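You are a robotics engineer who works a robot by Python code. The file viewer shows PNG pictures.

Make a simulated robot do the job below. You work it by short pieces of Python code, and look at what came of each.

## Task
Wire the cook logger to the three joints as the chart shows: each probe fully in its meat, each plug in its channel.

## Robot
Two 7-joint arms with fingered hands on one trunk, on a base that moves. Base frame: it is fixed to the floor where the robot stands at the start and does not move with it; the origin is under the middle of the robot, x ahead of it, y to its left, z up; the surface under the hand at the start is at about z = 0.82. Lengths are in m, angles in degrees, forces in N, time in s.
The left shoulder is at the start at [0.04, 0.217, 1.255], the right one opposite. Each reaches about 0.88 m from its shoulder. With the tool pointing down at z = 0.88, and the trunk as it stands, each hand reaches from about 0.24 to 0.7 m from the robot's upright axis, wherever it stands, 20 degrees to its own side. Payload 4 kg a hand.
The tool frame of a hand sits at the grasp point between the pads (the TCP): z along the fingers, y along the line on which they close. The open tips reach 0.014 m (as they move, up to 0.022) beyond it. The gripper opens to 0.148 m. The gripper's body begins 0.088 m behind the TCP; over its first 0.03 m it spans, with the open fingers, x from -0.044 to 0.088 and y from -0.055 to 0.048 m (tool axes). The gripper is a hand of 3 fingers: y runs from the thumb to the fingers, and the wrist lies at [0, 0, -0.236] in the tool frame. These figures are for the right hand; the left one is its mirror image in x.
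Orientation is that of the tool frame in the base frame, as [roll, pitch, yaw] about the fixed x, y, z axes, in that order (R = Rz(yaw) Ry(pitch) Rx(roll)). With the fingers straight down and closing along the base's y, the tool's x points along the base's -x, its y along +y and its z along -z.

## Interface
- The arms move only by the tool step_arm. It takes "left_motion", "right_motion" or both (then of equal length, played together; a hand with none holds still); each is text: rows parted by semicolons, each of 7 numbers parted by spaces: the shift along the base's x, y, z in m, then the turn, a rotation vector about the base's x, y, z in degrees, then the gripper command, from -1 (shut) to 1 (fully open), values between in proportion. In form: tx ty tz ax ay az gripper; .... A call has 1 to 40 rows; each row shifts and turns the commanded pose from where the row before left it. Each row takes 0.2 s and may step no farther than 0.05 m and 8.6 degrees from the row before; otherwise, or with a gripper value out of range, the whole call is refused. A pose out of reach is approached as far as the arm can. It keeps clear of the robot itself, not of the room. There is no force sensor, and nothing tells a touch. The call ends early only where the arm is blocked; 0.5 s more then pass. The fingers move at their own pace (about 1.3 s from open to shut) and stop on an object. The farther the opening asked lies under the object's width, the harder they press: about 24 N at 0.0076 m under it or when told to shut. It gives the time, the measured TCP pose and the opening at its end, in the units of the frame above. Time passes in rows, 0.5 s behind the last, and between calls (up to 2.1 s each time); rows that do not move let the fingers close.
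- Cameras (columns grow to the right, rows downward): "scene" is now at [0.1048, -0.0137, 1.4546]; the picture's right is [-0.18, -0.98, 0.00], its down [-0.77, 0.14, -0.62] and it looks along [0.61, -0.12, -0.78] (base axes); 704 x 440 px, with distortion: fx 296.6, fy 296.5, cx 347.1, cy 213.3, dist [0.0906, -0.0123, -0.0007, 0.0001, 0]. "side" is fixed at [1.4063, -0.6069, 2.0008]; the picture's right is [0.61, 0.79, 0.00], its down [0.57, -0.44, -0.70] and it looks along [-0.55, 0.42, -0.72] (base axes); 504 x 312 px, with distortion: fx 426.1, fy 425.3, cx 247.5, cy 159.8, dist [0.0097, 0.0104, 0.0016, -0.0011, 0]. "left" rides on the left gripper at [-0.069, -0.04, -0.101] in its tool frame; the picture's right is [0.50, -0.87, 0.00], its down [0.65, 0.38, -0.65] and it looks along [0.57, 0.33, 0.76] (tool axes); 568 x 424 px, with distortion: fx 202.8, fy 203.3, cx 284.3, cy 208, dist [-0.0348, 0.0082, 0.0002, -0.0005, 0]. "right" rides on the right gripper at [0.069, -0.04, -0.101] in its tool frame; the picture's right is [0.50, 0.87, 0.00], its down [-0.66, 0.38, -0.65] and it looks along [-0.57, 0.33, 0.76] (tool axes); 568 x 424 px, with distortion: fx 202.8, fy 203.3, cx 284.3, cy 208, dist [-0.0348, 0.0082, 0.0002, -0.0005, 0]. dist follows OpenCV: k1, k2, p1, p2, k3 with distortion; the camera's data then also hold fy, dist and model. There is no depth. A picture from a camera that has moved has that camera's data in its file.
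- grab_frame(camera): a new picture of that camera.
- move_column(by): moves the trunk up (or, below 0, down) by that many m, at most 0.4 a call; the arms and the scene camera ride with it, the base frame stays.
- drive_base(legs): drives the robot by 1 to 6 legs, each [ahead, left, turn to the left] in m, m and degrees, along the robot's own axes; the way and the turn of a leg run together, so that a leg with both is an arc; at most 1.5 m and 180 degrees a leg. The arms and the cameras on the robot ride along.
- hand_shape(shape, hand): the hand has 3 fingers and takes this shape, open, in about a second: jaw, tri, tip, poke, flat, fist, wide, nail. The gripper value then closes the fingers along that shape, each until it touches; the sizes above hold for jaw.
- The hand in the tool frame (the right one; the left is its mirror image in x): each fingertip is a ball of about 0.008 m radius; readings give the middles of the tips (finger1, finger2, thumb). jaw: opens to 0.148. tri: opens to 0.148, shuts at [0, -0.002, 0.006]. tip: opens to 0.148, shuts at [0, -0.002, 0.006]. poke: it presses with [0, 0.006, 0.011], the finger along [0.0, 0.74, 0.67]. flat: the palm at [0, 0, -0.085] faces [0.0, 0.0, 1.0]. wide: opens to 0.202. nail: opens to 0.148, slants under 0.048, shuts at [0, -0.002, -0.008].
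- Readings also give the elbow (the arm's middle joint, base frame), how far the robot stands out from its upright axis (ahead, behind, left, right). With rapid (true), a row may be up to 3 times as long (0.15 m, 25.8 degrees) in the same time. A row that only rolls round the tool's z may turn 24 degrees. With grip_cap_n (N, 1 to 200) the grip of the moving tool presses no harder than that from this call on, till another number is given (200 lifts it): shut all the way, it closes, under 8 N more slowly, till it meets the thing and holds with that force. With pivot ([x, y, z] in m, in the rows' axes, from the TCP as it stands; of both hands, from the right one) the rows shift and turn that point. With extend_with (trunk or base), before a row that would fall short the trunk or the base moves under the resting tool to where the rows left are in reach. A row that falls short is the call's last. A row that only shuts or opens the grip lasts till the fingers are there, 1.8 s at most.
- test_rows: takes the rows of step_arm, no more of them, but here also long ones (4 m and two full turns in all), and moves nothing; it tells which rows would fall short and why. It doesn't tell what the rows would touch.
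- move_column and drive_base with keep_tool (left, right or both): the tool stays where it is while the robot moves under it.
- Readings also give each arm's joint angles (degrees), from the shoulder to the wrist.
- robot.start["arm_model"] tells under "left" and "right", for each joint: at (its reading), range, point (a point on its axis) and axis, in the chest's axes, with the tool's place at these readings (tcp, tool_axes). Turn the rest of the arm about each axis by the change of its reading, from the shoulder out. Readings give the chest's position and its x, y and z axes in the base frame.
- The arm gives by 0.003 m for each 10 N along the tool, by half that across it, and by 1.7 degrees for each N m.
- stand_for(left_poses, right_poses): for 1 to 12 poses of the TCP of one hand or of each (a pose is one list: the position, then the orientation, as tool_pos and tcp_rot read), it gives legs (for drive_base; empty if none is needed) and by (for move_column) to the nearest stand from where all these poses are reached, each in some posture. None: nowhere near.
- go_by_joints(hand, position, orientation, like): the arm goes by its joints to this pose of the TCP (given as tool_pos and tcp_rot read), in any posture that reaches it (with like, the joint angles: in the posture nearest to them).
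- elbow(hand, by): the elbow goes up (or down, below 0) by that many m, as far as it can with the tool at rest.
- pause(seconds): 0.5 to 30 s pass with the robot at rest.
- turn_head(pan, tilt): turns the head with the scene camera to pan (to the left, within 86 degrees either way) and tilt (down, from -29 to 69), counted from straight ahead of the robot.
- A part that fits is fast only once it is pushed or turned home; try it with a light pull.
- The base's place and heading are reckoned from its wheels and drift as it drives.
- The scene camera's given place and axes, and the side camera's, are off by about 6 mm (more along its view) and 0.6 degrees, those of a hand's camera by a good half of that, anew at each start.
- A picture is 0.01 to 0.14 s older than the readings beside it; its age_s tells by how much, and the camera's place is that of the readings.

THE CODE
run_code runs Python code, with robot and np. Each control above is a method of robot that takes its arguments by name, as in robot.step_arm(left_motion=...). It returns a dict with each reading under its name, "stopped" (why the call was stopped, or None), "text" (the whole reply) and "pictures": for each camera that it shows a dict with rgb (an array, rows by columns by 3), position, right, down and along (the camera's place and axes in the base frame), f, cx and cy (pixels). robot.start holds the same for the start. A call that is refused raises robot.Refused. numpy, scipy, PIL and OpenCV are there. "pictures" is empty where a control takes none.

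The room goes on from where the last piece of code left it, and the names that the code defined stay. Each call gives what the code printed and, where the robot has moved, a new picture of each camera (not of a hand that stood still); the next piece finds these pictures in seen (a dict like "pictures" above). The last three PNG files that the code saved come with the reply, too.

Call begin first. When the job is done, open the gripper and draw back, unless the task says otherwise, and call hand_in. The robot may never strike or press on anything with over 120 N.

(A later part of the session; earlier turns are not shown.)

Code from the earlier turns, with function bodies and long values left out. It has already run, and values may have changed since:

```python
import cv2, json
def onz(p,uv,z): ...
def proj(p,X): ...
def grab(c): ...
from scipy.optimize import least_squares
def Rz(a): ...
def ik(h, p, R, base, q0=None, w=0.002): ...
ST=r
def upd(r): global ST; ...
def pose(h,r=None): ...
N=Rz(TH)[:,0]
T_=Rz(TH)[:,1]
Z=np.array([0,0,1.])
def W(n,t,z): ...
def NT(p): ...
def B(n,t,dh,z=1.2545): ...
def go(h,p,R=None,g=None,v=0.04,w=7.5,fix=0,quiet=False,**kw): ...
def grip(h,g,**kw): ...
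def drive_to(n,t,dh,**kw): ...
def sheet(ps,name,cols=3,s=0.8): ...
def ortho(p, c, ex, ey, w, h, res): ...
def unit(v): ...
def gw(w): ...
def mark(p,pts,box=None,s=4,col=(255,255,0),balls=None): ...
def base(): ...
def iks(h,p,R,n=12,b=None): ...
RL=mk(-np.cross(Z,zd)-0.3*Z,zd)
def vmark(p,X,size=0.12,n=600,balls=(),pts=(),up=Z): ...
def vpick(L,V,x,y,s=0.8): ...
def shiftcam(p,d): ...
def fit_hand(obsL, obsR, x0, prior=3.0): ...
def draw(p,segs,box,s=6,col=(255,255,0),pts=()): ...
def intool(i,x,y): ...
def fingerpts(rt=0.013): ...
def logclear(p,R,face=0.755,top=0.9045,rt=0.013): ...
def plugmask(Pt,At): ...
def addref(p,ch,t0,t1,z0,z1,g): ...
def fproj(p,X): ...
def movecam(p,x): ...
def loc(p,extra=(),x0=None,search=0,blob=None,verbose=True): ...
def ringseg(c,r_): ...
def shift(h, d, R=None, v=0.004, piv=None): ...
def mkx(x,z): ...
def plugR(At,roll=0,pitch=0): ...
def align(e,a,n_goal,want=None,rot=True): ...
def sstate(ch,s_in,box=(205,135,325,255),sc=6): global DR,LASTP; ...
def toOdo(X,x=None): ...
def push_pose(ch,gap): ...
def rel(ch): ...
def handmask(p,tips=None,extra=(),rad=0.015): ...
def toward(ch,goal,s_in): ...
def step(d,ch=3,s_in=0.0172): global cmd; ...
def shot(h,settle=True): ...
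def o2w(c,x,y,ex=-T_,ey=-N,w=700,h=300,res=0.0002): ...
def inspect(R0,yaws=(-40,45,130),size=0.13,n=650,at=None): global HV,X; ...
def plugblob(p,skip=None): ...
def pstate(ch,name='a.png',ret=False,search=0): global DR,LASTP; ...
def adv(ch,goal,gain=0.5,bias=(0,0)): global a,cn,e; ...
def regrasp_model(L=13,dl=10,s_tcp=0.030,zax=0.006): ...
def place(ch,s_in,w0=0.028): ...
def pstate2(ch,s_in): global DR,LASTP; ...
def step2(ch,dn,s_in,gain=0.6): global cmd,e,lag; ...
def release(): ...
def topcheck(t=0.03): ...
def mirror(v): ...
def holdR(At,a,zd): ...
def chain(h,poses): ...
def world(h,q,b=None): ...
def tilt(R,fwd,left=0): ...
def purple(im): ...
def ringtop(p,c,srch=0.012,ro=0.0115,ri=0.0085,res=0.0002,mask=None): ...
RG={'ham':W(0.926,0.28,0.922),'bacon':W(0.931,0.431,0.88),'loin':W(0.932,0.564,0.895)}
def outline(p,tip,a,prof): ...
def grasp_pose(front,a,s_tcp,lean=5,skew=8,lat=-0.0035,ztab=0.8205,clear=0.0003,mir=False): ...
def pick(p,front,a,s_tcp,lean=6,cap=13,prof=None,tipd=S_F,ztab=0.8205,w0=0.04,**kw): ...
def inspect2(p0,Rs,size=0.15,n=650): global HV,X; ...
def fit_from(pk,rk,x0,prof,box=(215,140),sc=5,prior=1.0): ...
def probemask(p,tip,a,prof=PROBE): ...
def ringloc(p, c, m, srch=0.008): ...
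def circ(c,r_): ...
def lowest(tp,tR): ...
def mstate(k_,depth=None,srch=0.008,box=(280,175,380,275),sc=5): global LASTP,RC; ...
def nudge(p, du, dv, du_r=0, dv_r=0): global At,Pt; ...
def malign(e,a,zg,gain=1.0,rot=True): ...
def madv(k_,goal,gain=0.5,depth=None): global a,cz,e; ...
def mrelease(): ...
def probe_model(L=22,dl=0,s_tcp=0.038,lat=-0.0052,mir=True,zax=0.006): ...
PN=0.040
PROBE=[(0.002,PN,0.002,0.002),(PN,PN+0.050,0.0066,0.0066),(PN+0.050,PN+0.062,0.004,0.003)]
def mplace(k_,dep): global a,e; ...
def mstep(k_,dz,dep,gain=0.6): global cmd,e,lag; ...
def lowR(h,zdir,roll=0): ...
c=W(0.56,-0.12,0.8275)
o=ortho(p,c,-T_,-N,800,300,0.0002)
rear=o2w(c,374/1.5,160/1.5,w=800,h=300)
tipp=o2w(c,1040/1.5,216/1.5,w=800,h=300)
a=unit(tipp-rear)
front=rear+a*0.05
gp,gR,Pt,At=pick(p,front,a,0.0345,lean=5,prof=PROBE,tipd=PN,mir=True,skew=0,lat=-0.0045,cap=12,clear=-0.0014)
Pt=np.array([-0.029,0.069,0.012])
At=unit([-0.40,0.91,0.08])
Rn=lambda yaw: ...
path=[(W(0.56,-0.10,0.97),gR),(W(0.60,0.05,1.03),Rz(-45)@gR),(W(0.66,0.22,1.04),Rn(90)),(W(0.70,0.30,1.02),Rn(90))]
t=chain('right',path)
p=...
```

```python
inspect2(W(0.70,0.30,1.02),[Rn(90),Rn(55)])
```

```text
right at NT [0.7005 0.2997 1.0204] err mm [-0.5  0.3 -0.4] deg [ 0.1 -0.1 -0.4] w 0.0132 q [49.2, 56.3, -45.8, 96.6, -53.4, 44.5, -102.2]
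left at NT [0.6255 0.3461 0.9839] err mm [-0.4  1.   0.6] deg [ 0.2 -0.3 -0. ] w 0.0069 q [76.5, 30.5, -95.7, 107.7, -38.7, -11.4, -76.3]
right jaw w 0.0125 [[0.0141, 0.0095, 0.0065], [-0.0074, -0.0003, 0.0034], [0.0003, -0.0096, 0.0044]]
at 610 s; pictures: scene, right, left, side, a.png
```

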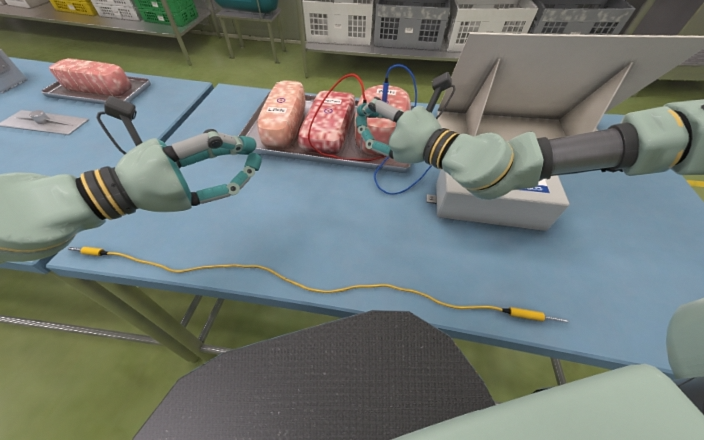

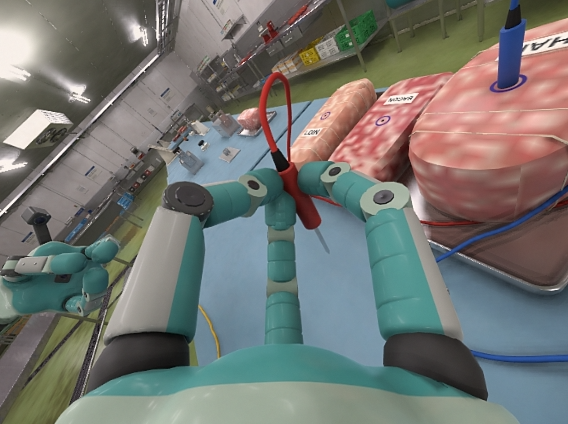

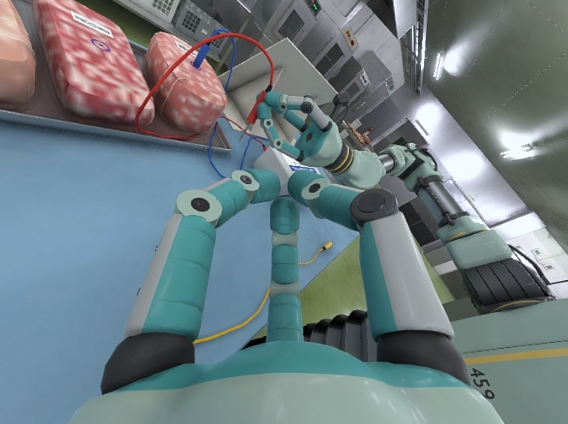

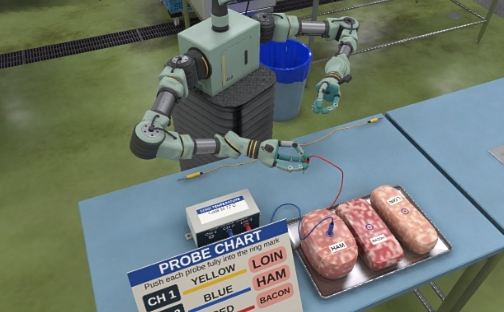

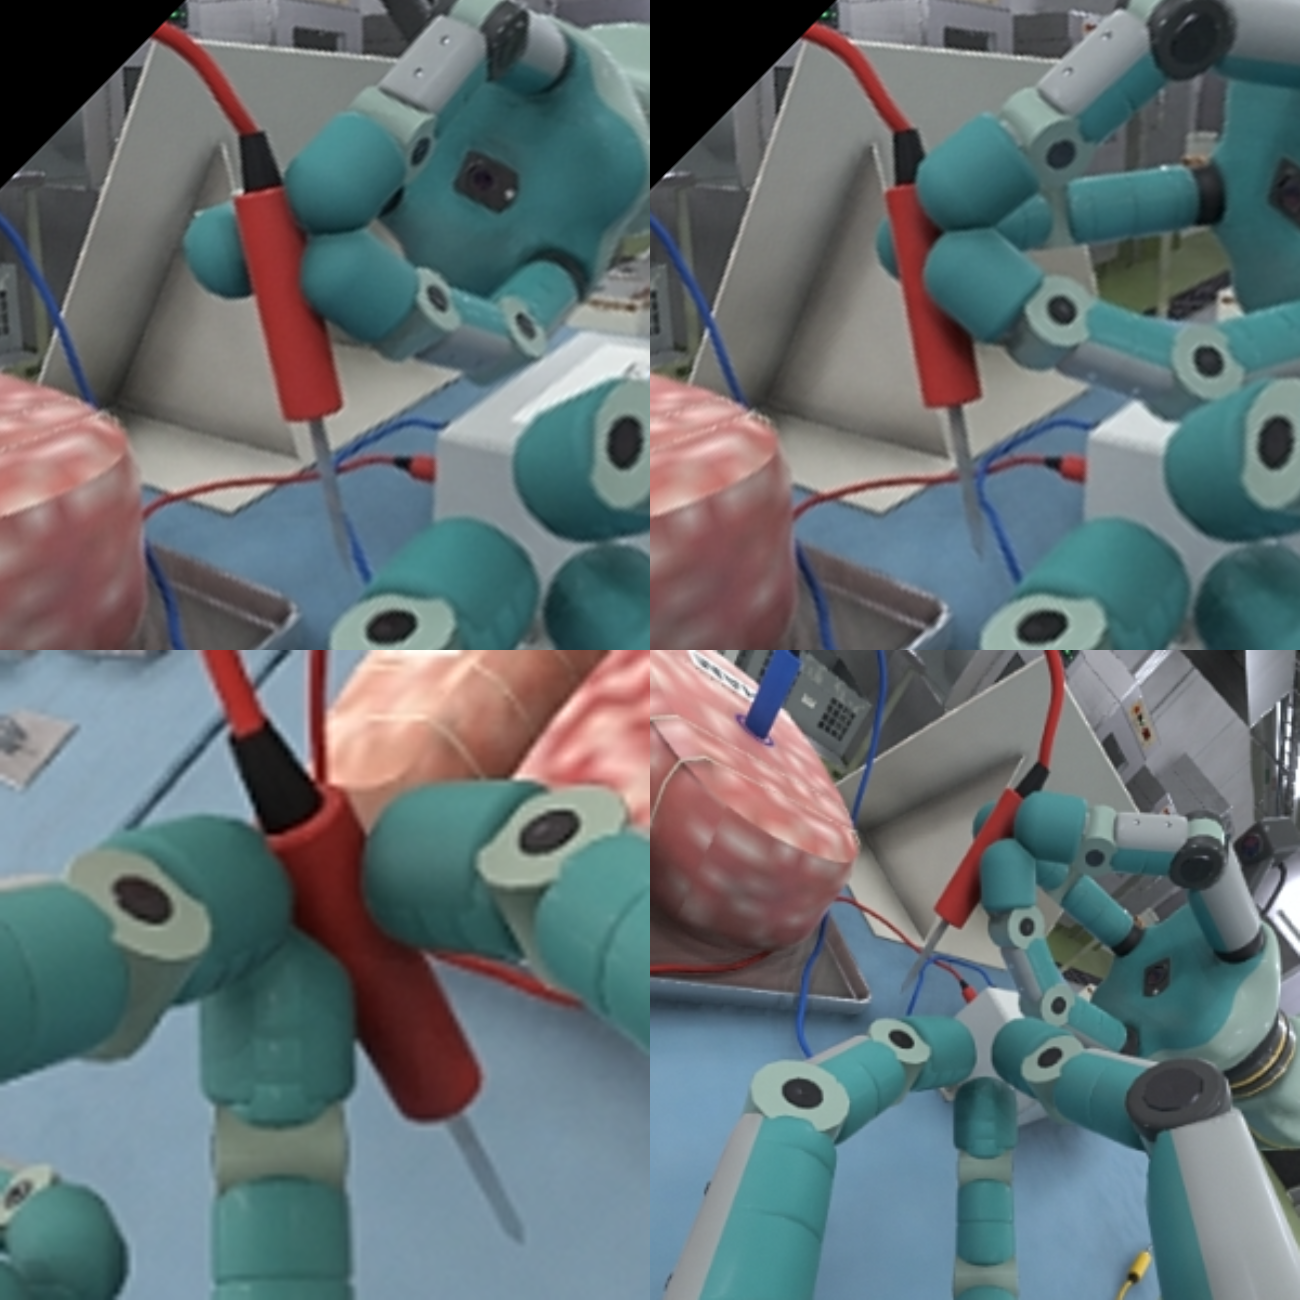

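```python
Pt,At=fit_from({0:[(0,350,575),(0.04,312,412),(0.09,262,191),(0.102,252,133)],1:[(0,329,557),(0.04,302,401),(0.09,263,186),(0.102,255,131)]},
 [(0,522,593),(0.09,303,172),(0.102,250,82)],[-32,65,14,1.7,0.2],PROBE,box=(225,135))
print(Pt,At)
```

```text
x [-38.4255  66.6315   7.5612   1.4629  -0.0523   0.9199   0.2141   1.211 ] sd [0.2628 0.2606 0.3591 0.0099 0.0081 0.2755 0.4066 0.6568] res [ 0.9  0.2  1.2  2.6 -2.7  0.7 -0.1 -1.2  0.8 -2.9 -0.  -1.1  2.2  0.4 -0.2  1.5 -0.   0.8 -0.2  0.4 -1.3 -3.1 -1.9  2.4  2.3]
[-0.0384  0.0666  0.0076] [-0.5641  0.8252 -0.0295]
at 610 s; pictures: a.png
```

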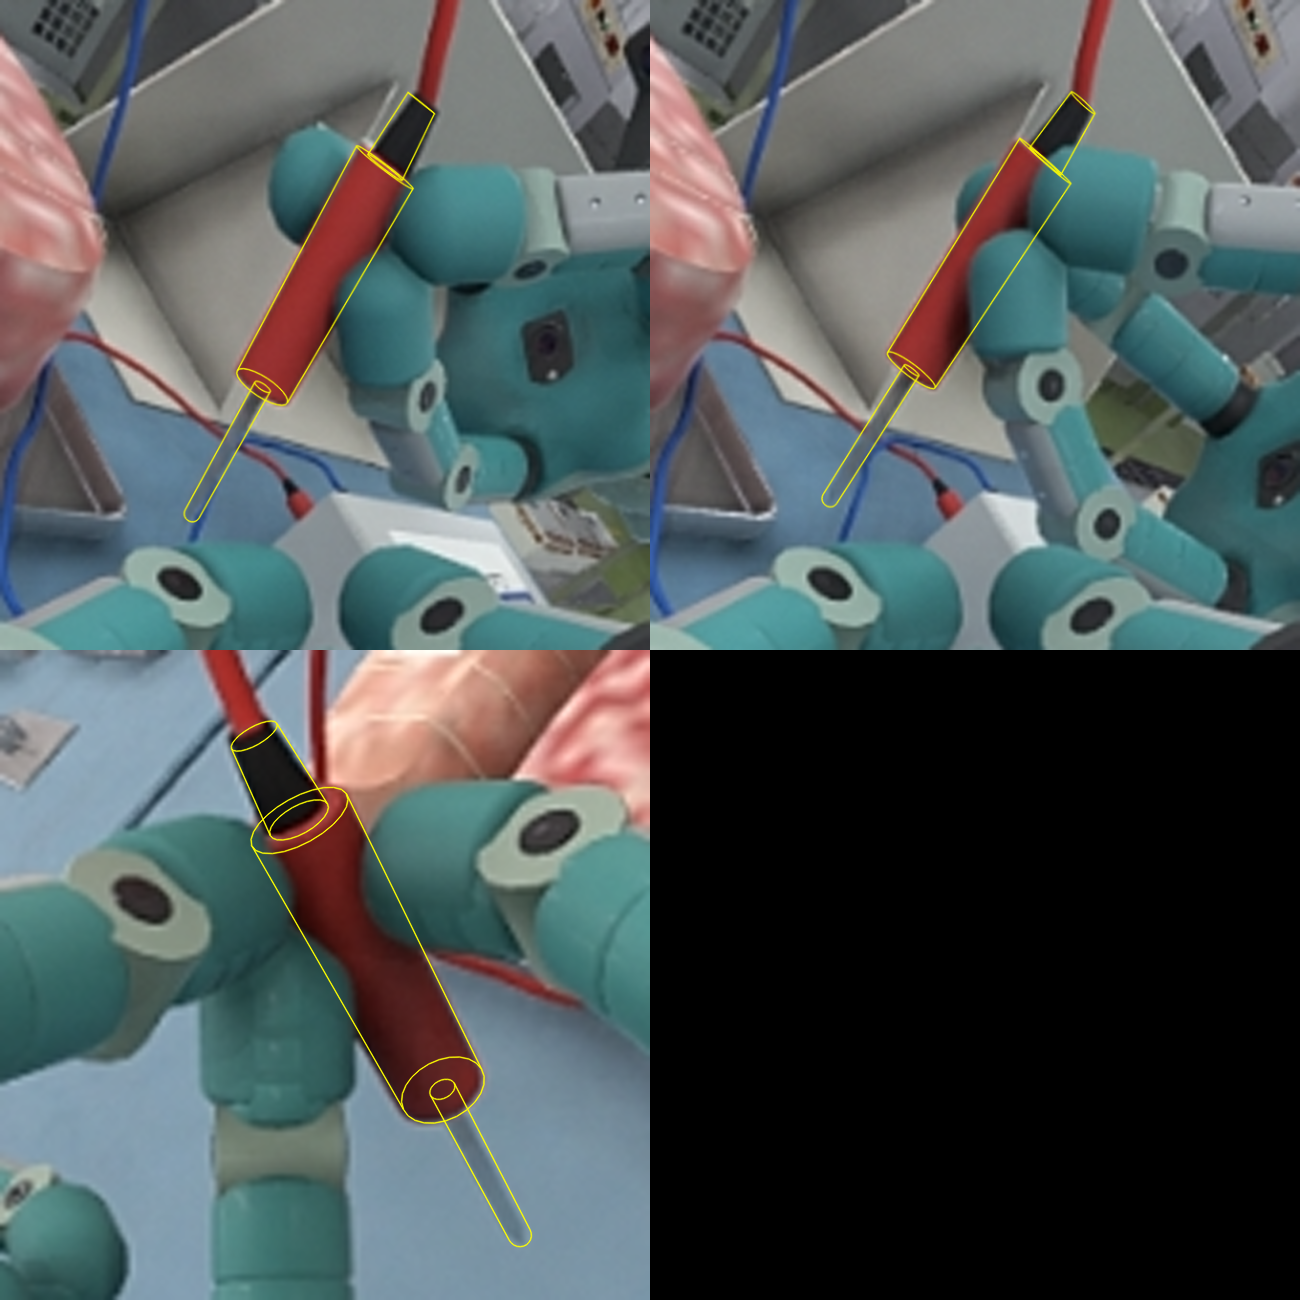

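```python
go('left',W(0.45,0.62,1.10),RL,v=0.03,w=6)
q0=np.array(ST['right_joint angles']);print(q0,NT(pose('right')[0]))
def jpath(q0,q1,b=None,n=8):
    for k in np.linspace(0,1,n):
        T,R,pts=world('right',q0+(q1-q0)*k,b);aa=NT(R@At);z=NT(R[:,2])
        print(round(k,2),NT(T).round(3),'needle',aa.round(2),'toolz yaw/pitch',np.degrees([np.arctan2(z[1],z[0]),np.arcsin(z[2])]).round(0),'elb',NT(pts[3]).round(2),'w',[NT(x).round(2).tolist() for x in pts[4:]])
pF=W(0.76,0.30,1.04);RF=Rn(15)
q1,e_=ik('right',pF,RF,base(),[60,46,-76,100,-1,-64,-89]);print(q1.round(0),e_)
jpath(q0,q1)
```

```text
left at NT [0.4488 0.6169 1.1012] err mm [ 1.2  3.1 -1.2] deg [-0.2  0.2 -0. ] w 0.0069 q [64.5, 75.8, -61.7, 112.2, -29.8, 42.3, -103.1]
[  95.4   62.  -116.9  127.   -17.9  -44.9  -76.9] [0.6999 0.299  1.0209]
[  59.   39.  -71.  122.   11. -104. -103.] 3.670334947126221e-05
0.0 [0.695 0.296 1.027] needle [-0.2   0.02 -0.98] toolz yaw/pitch [55. -4.] elb [ 0.53 -0.16  1.14] w [[0.56, -0.07, 1.11], [0.56, 0.1, 1.04], [0.59, 0.15, 1.04]]
0.14 [0.707 0.31  1.042] needle [-0.12  0.05 -0.99] toolz yaw/pitch [50. -0.] elb [ 0.55 -0.14  1.13] w [[0.57, -0.05, 1.09], [0.56, 0.13, 1.04], [0.59, 0.17, 1.04]]
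0.29 [0.718 0.32  1.053] needle [-0.05  0.08 -1.  ] toolz yaw/pitch [46.  3.] elb [ 0.56 -0.12  1.11] w [[0.57, -0.03, 1.08], [0.55, 0.15, 1.04], [0.59, 0.19, 1.04]]
0.43 [0.727 0.325 1.061] needle [ 0.    0.09 -1.  ] toolz yaw/pitch [40.  5.] elb [ 0.56 -0.1   1.09] w [[0.58, -0.01, 1.07], [0.55, 0.17, 1.04], [0.59, 0.21, 1.04]]
0.57 [0.736 0.326 1.064] needle [ 0.04  0.09 -1.  ] toolz yaw/pitch [35.  6.] elb [ 0.56 -0.08  1.07] w [[0.58, 0.01, 1.05], [0.54, 0.19, 1.04], [0.59, 0.22, 1.04]]
0.71 [0.744 0.321 1.062] needle [ 0.05  0.07 -1.  ] toolz yaw/pitch [28.  6.] elb [ 0.56 -0.07  1.04] w [[0.58, 0.03, 1.03], [0.54, 0.21, 1.04], [0.59, 0.24, 1.04]]
0.86 [0.751 0.312 1.054] needle [ 0.04  0.04 -1.  ] toolz yaw/pitch [22.  5.] elb [ 0.56 -0.05  1.02] w [[0.57, 0.04, 1.02], [0.53, 0.23, 1.03], [0.58, 0.25, 1.04]]
1.0 [0.756 0.298 1.04 ] needle [ 0.  0. -1.] toolz yaw/pitch [15.  2.] elb [ 0.55 -0.04  0.99] w [[0.56, 0.06, 1.0], [0.53, 0.24, 1.03], [0.58, 0.25, 1.03]]
at 612 s; pictures: scene, left, side
```

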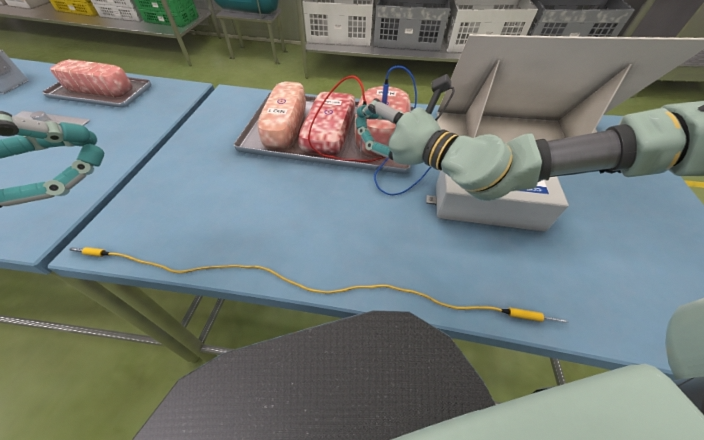

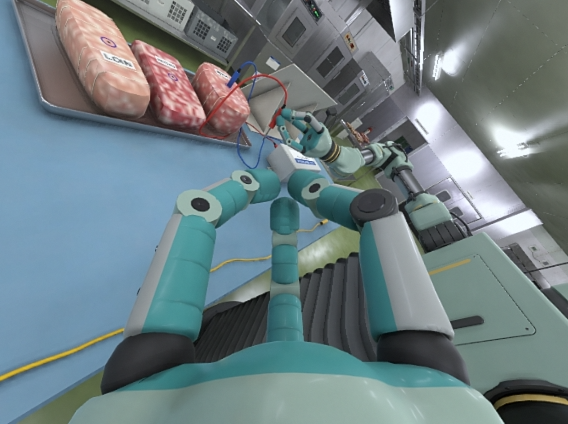

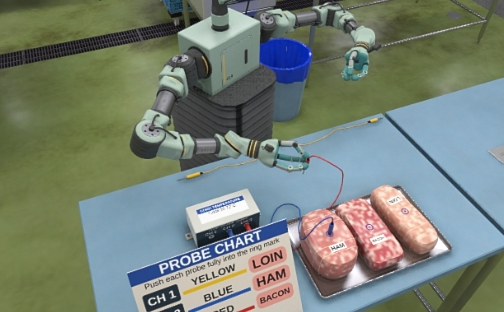

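```python
sd=seen['side']
print('bin',[NT(onz(sd,uv,0)).round(2) for uv in [(286,118),(303,108)]],[NT(onz(sd,uv,0.6)).round(2) for uv in [(286,62),(310,52),(262,52)]])
print(ST['stands out'])
for tb in (0.221,0.32,0.40,0.48):
    b_=B(0.10,tb,25,1.137)
    q,e_=ik('right',RG['bacon']-Z*0.015-Rn(10)@Pt,Rn(10),b_,q0);T,R,pts=world('right',q,b_)
    print(tb,q.round(0),round(e_,4),[NT(x).round(2).tolist() for x in pts[3:]])
upd(robot.turn_head(pan=60,tilt=60));s1=grab('scene');upd(robot.turn_head(pan=-15,tilt=50))
sheet([s1],'a.png',1,1.5)
```

```text
bin [array([-0.56,  0.95,  0.  ]), array([-0.62,  1.12,  0.  ])] [array([-0.4 ,  0.82,  0.6 ]), array([-0.44,  1.01,  0.6 ]), array([-0.56,  0.74,  0.6 ])]
[0.598, 0.276, 0.636, 0.599]
0.221 [  75.    9. -103.   49.    3.  -71.  -79.] 0.0001 [[0.55, 0.16, 1.04], [0.61, 0.23, 1.0], [0.68, 0.39, 0.94], [0.74, 0.4, 0.94]]
0.32 [  75.   26. -104.   71.    3.  -77.  -76.] 0.0 [[0.58, 0.15, 1.05], [0.63, 0.22, 1.01], [0.68, 0.39, 0.94], [0.74, 0.4, 0.94]]
0.4 [  76.   38. -106.   81.   -0.  -77.  -73.] 0.0 [[0.58, 0.16, 1.06], [0.63, 0.23, 1.02], [0.68, 0.39, 0.94], [0.74, 0.4, 0.94]]
0.48 [  77.   48. -109.   87.   -6.  -74.  -70.] 0.0 [[0.56, 0.18, 1.07], [0.62, 0.23, 1.03], [0.68, 0.39, 0.94], [0.74, 0.4, 0.94]]
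at 615 s; pictures: scene, side, a.png
```

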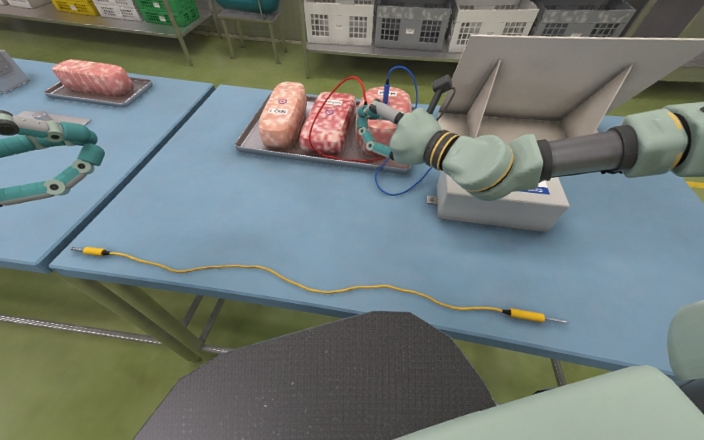

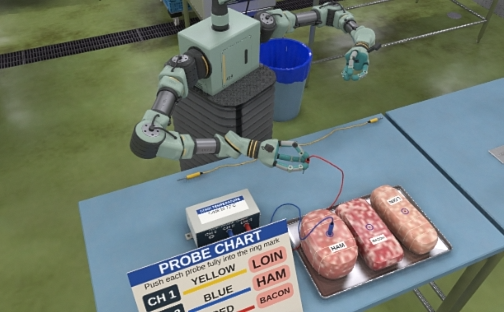

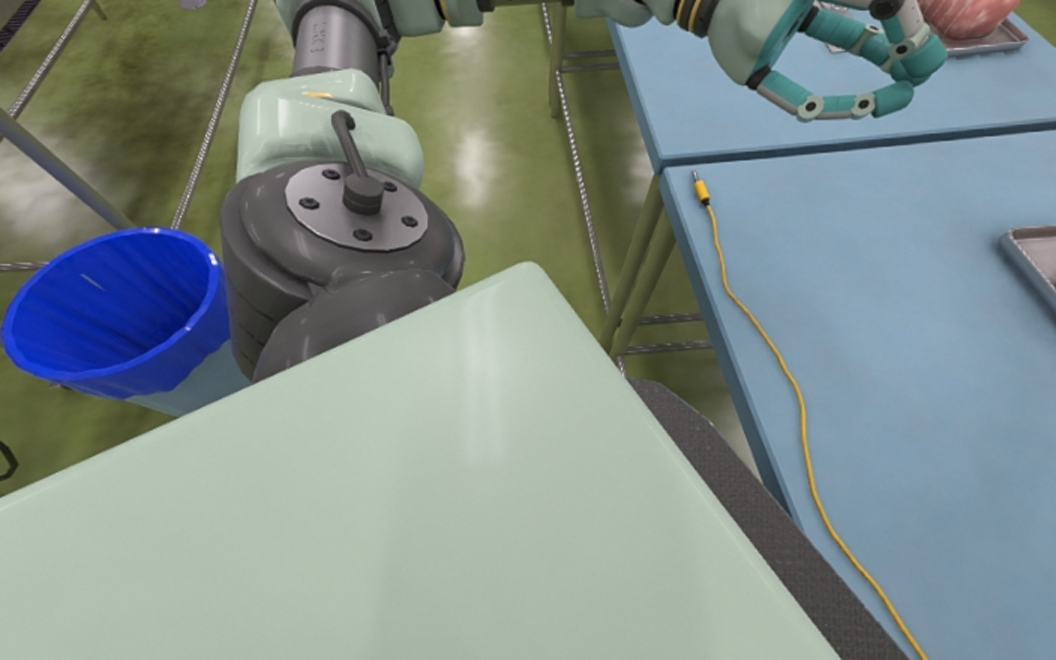

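```python
drive_to(0.10,0.35,25)
RB=Rn(8)
path=[(W(0.78,0.43,1.03),RB),(RG['bacon']+Z*0.03-RB@Pt,RB)]
t=chain('right',path)
if 'every row' in t:
    for p_,R_ in path: go('right',p_,R_,v=0.014,w=4)
    upd(robot.pause(seconds=0.5))
    RC=None;e,a,im=mstate('bacon');sheet(im,'a.png',2,1.3);print(ST['right_fingertips'],NT(np.array(ST['right_elbow'])))
```

```text
base NT [0.1037 0.3512] dh 25.0
[2, 4] every row is in reach
right at NT [0.7801 0.431  1.0288] err mm [-0.1 -1.   1.2] deg [-0.  0.  0.] w 0.0136 q [82.4, 36.8, -100.9, 116.0, 28.9, -121.5, -71.5]
right at NT [0.917  0.4293 0.9858] err mm [0.9 2.  1.4] deg [-0.2  0.2  0.1] w 0.0135 q [86.5, 32.1, -112.5, 83.4, 13.5, -85.3, -72.8]
tip-hole [ 0.4 -2.  28.2] dev [0.1 0.1] ring [0.9284 0.4266 0.8808] [ 0.63 72.  ] knuckle 51.4 w 0.0134
[[0.0127, 0.0089, 0.0063], [-0.0088, 0.0, 0.003], [-0.0006, -0.0101, 0.0027]] [0.5974 0.1563 1.0974]
at 625 s; pictures: scene, right, left, side, a.png
```

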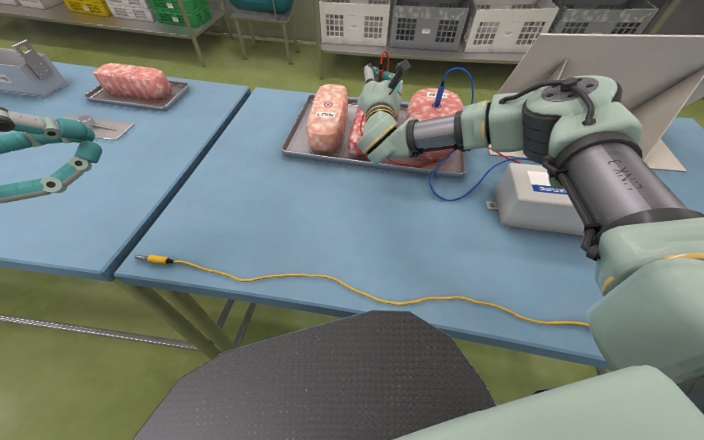

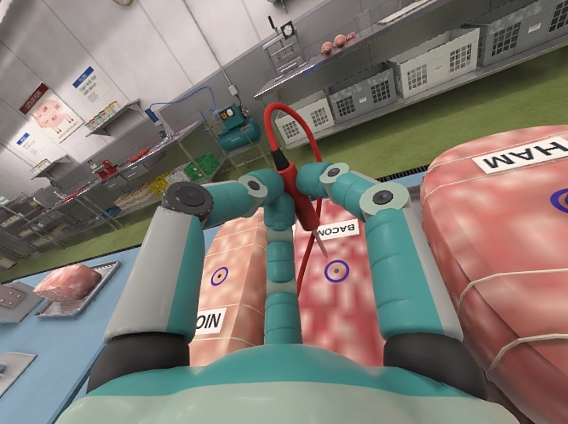

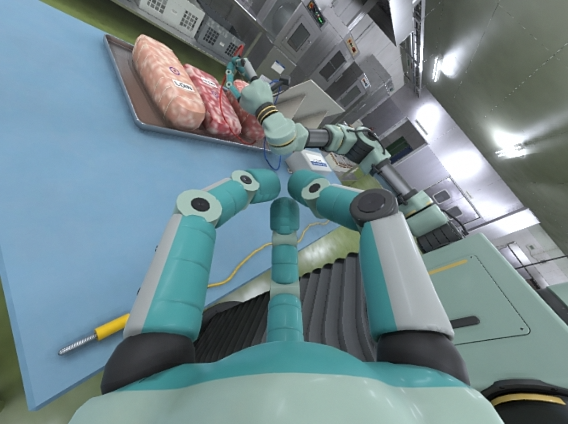

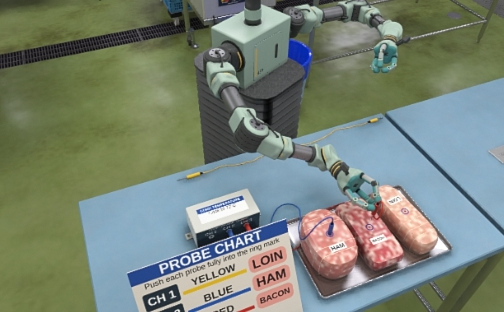

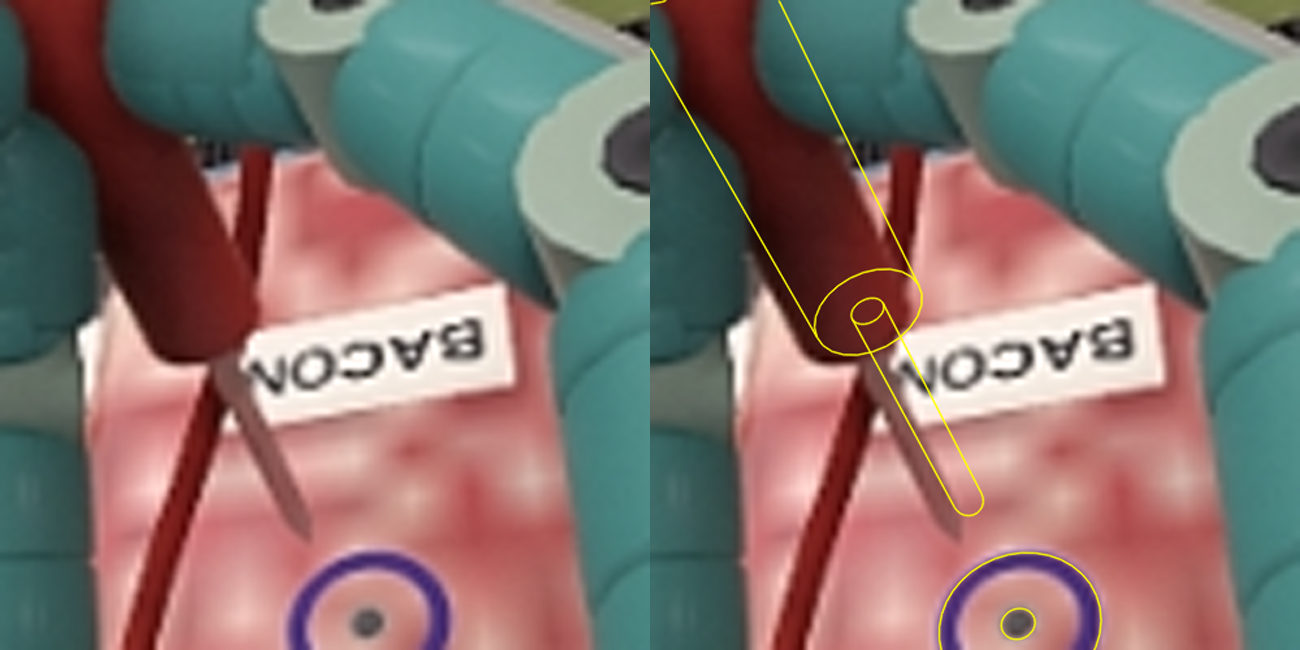

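```python
pa=LASTP
upd(robot.pause(seconds=2.0));p=shot('right');print(p['tips'])
bx=(245,135,365,275)
sheet([mark(pa,[],bx,6),draw(p,outline(p,p['tp']+p['tR']@Pt,p['tR']@At,PROBE),bx,6)],'a.png',2,1)
```

```text
[[ 0.0127  0.0089  0.0063]
 [-0.0071  0.0002  0.003 ]
 [-0.0006 -0.0101  0.0027]]
at 627 s; pictures: scene, side, a.png
```

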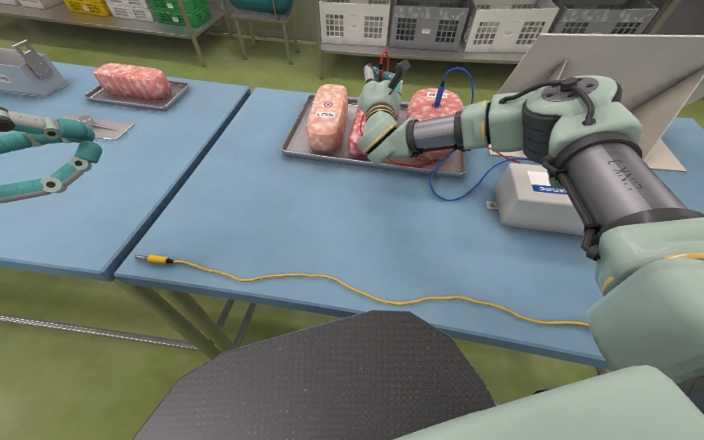

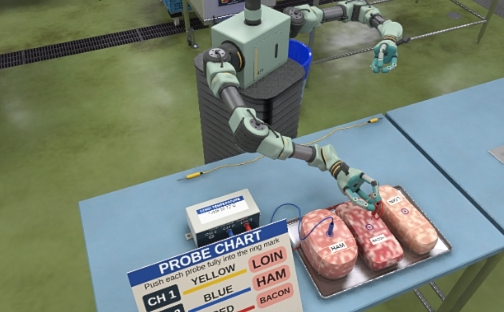

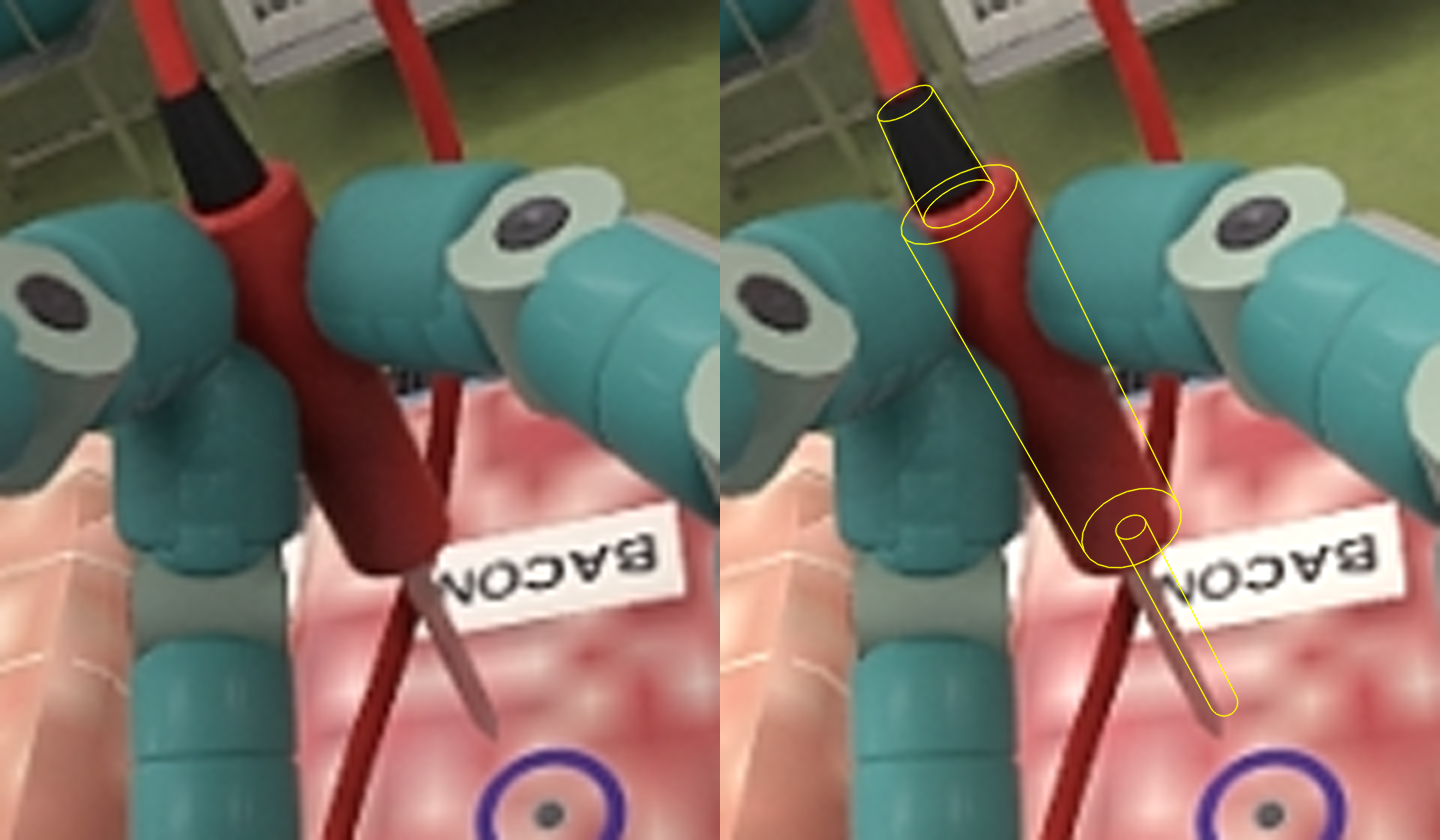

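```python
def refit(p,picks,box,sc,sp=0.0007):
    global Pt,At
    s0=Pt@At;C0=Pt-At*s0   # axis point at the pinch
    u=unit(np.cross(At,[0,0,1]));v=np.cross(u,At);A0=At.copy()
    def un(x):
        A=unit(A0+u*x[3]*0.01+v*x[4]*0.01);return C0+x[:3]*1e-3+A*s0,A
    def f(x):
        P_,A=un(x);o=[]
        for s_,X_,Y_ in picks:
            o+=list((proj(p,p['tp']+p['tR']@(P_-A*s_))-np.array([box[0]+(X_+.5)/sc-.5,box[1]+(Y_+.5)/sc-.5]))/0.4)
        return np.r_[o,x[:3]*1e-3/sp]
    s_=least_squares(f,np.zeros(5));Pt,At=un(s_.x);print('refit',s_.x.round(2),s_.fun.round(1),Pt,At)
refit(p,[(0,499,740),(0.04,398,535),(0.09,243,195),(0.102,180,88)],bx,6)
zdl=unit(W(0.80,-0.55,-0.22));Rl=holdR(unit([-0.866,-0.5,0])*-1,-Z,zdl)
pl=W(0.70,0.66,1.03)
t=chain('left',[(pl,RL)])
go('left',pl,RL,v=0.03)
L=shot('left');p=shot('right',False);tip=p['tp']+p['tR']@Pt;a=p['tR']@At
uv=proj(L,tip-a*0.04).astype(int);print(uv,NT(L['position']))
sheet([draw(p,outline(p,tip,a,PROBE),bx,6),cv2.resize(draw(L,outline(L,tip,a,PROBE),(max(uv[0]-60,0),max(uv[1]-70,0),max(uv[0]-60,0)+120,max(uv[1]-70,0)+140),6),(720,840))],'a.png',2,1)
```

```text
refit [ 0.02 -0.61  0.35 -2.16 -6.95] [-0.5 -0.7  1.6  1.4 -3.  -0.7  2.2  0.3  0.  -0.9  0.5] [-0.0396  0.0648  0.0026] [-0.5792  0.8092 -0.0987]
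[3] every row is in reach
left at NT [0.7013 0.659  1.0293] err mm [-1.3  1.   0.7] deg [-0.2  0.3  0.1] w 0.0069 q [71.2, 33.0, -70.5, 73.6, -40.9, 38.9, -104.1]
[267 115] [0.6729 0.7669 1.0951]
at 631 s; pictures: scene, left, side, a.png
```

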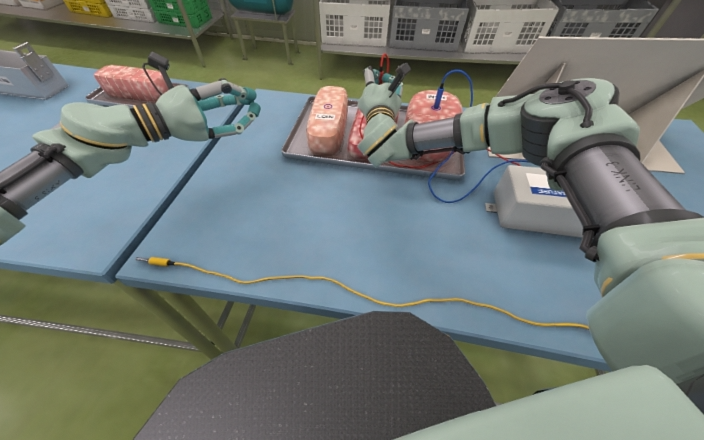

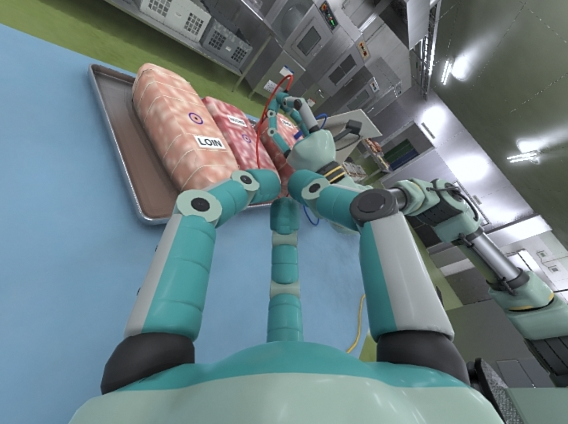

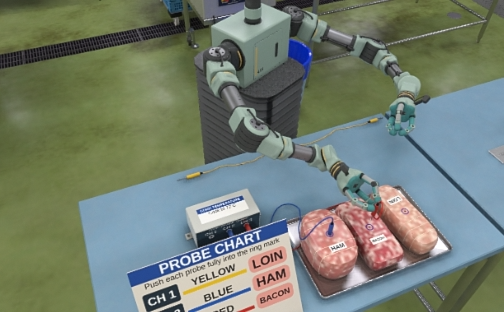

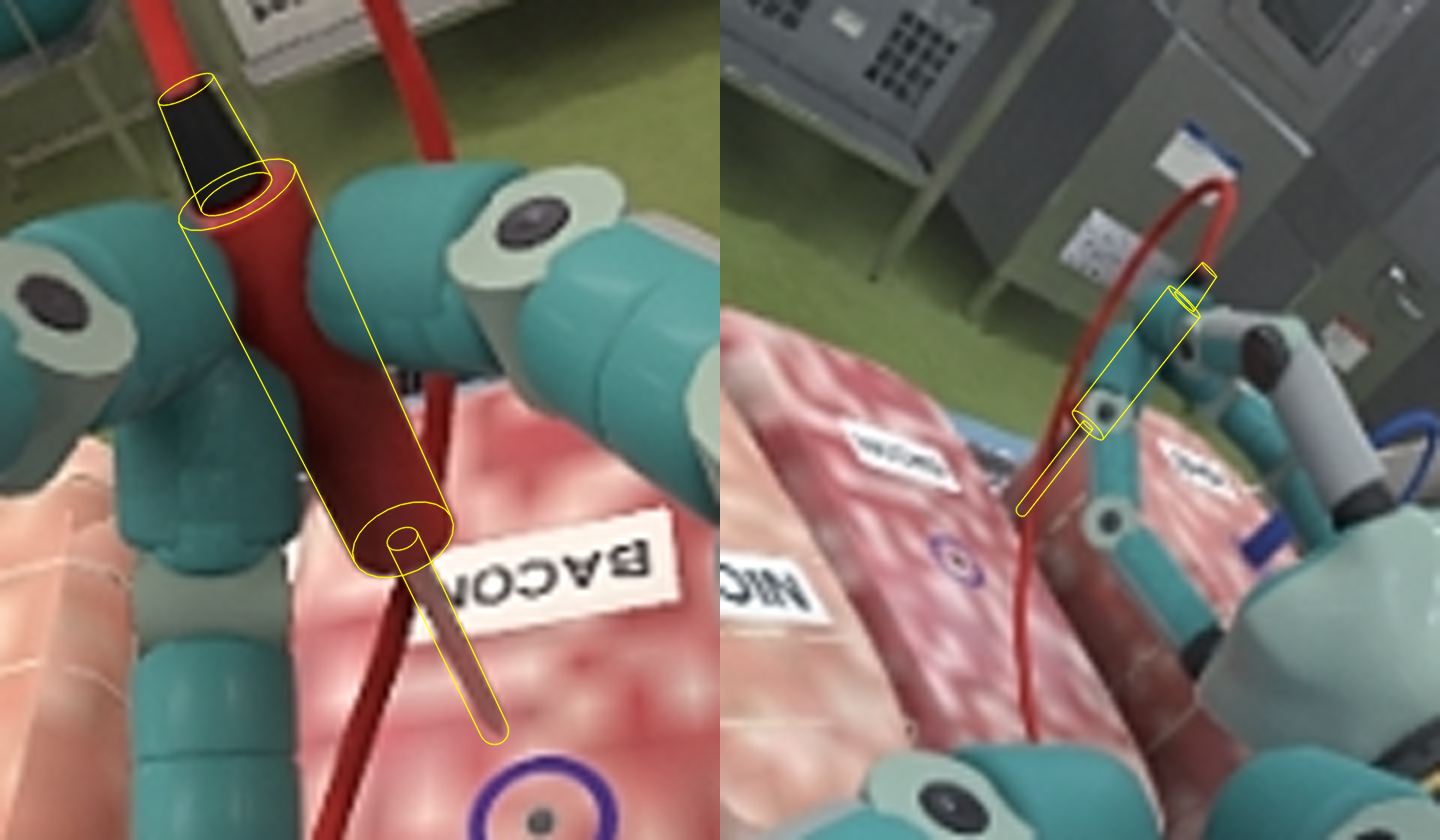

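```python
BX=(275,190,375,290)
e,a,im=mstate('bacon',box=BX)
malign(e,a,12);upd(robot.pause(seconds=0.5))
e,a,im0=mstate('bacon',box=BX)
malign(e,a,3);upd(robot.pause(seconds=0.5))
e,a,im=mstate('bacon',srch=0.003,box=BX)
L=shot('left',False)
sheet([im0[1],im[0],im[1],cv2.resize(L['rgb'][60:210,200:350],(500,500),interpolation=cv2.INTER_CUBIC)],'a.png',2,1.3);print(ST['right_fingertips'],NT(np.array(ST['right_elbow'])))
```

```text
tip-hole [-4.2 -2.4 29.6] dev [-4.   0.8] ring [0.9295 0.4277 0.8808] [ 0.64 71.  ] knuckle 52.1 w 0.0133
tip-hole [-0.5  0.6 12.3] dev [-0.1 -0.1] ring [0.9285 0.4277 0.8808] [ 0.66 63.  ] knuckle 31.3 w 0.0133
tip-hole [-0.6  0.9  3.6] dev [-0.1 -0.1] ring [0.9301 0.4272 0.8808] [ 0.66 61.  ] knuckle 22.7 w 0.0133
[[0.0141, 0.0094, 0.0057], [-0.0071, 0.0002, 0.003], [-0.0006, -0.0101, 0.0027]] [0.5888 0.1678 1.0736]
at 635 s; pictures: scene, right, side, a.png
```

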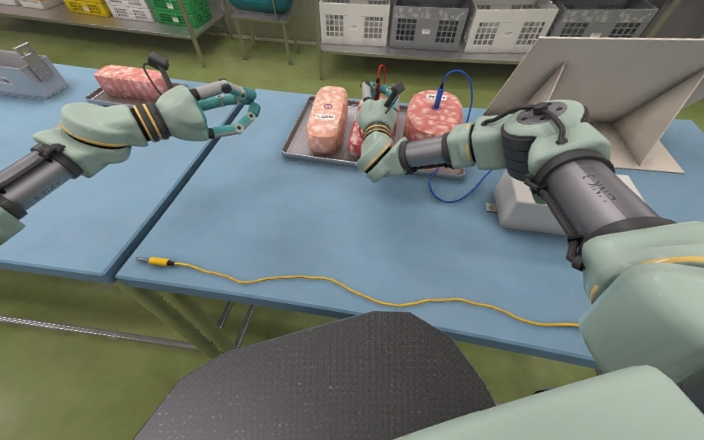

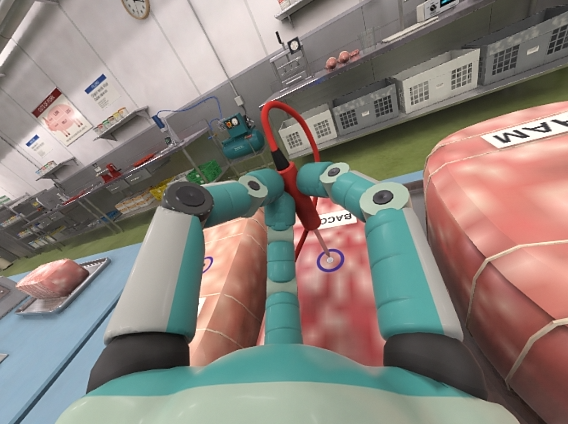

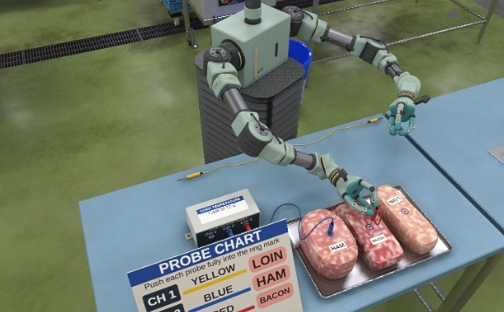

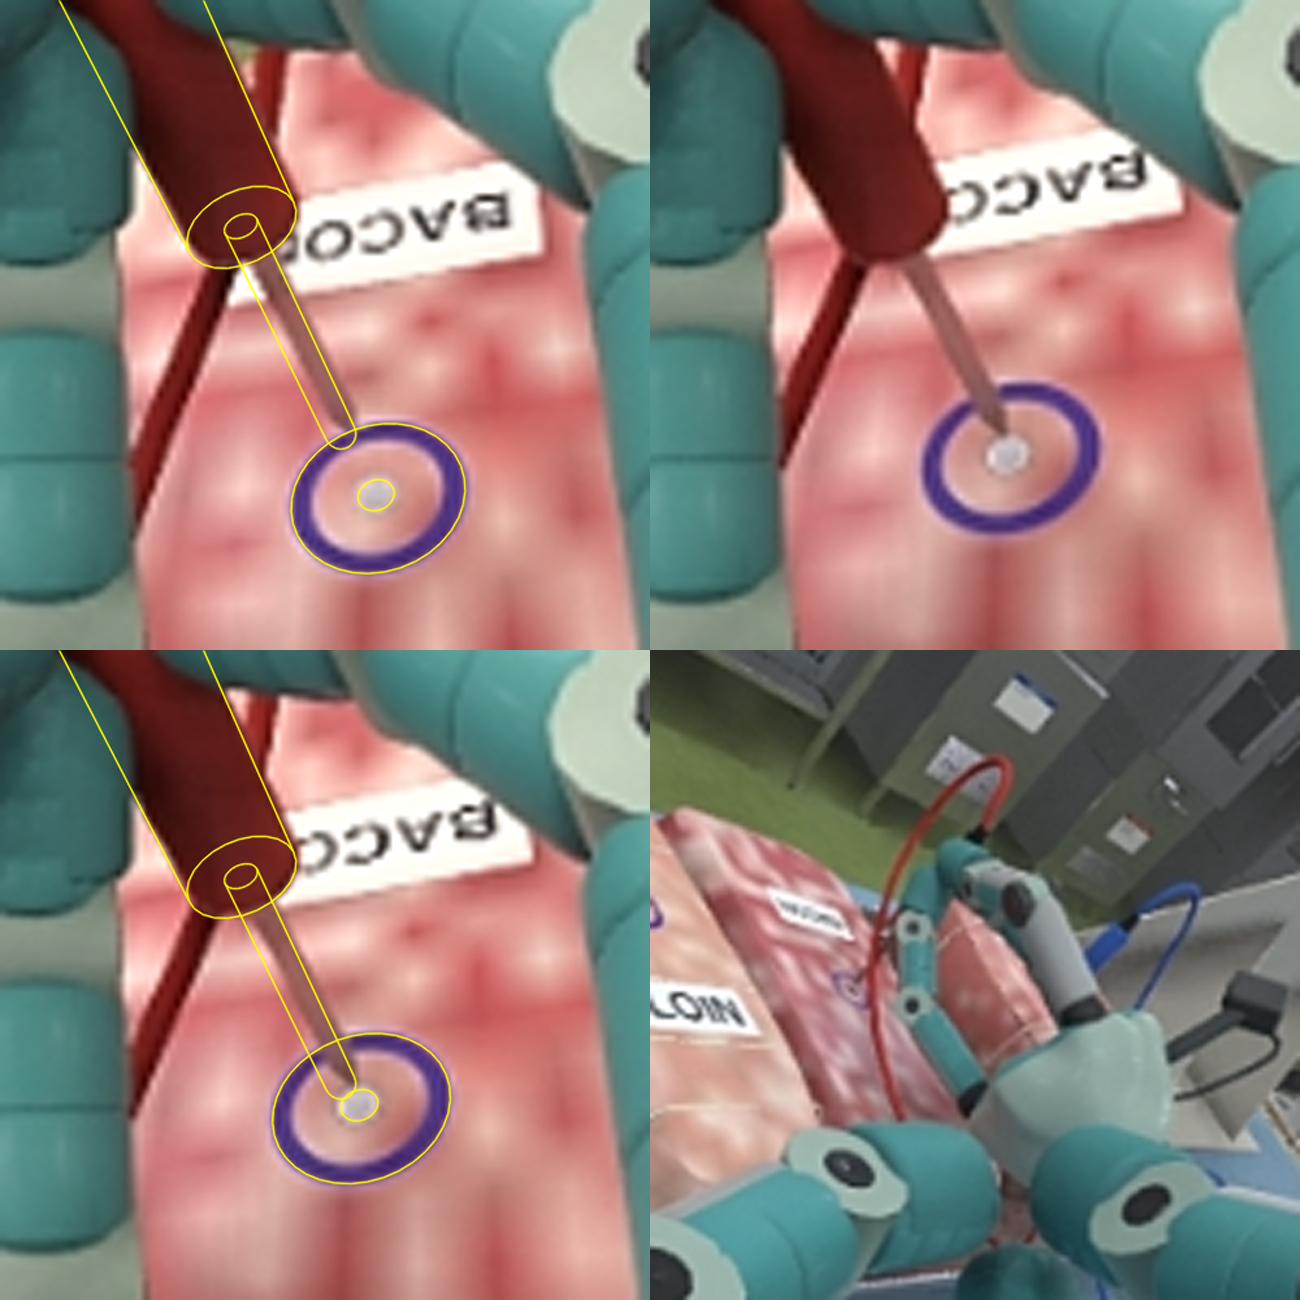

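```python
refit(LASTP,[(0,355,435),(0.04,245,221)],BX,6.5,sp=0.0003)
e,a,im=mstate('bacon',srch=0.003,box=BX)
malign(e,a,2.5,rot=False);upd(robot.pause(seconds=0.5))
e,a,im0=mstate('bacon',srch=0.003,box=BX)
cz=e[2]
shift('right',np.array([-0.7*e[0],-0.7*e[1],0.3-cz])*1e-3,v=0.002);cz=0.3
e,a,im=mstate('bacon',srch=0.002,box=BX)
sheet(im0+im,'a.png',2,1.3)
```

```text
refit [-0.   -0.06  0.03  2.07  0.94] [-0.1 -0.1  0.3  0.2 -0.  -0.2  0.1] [-0.0383  0.0657  0.0034] [-0.5628  0.8218 -0.0893]
tip-hole [ 0.3 -0.5  3.7] dev [ 0.6 -1.2] ring [0.9301 0.4272 0.8808] [ 0.66 60.  ] knuckle 22.7 w 0.0133
tip-hole [ 0.2 -0.2  2.4] dev [ 0.6 -1.2] ring [0.9285 0.427  0.8808] [ 0.66 60.  ] knuckle 21.4 w 0.0133
tip-hole [0.1 0.2 0.2] dev [ 0.7 -1.2] ring [0.929  0.4266 0.8808] [ 0.65 60.  ] knuckle 19.2 w 0.0133
at 637 s; pictures: scene, side, a.png
```

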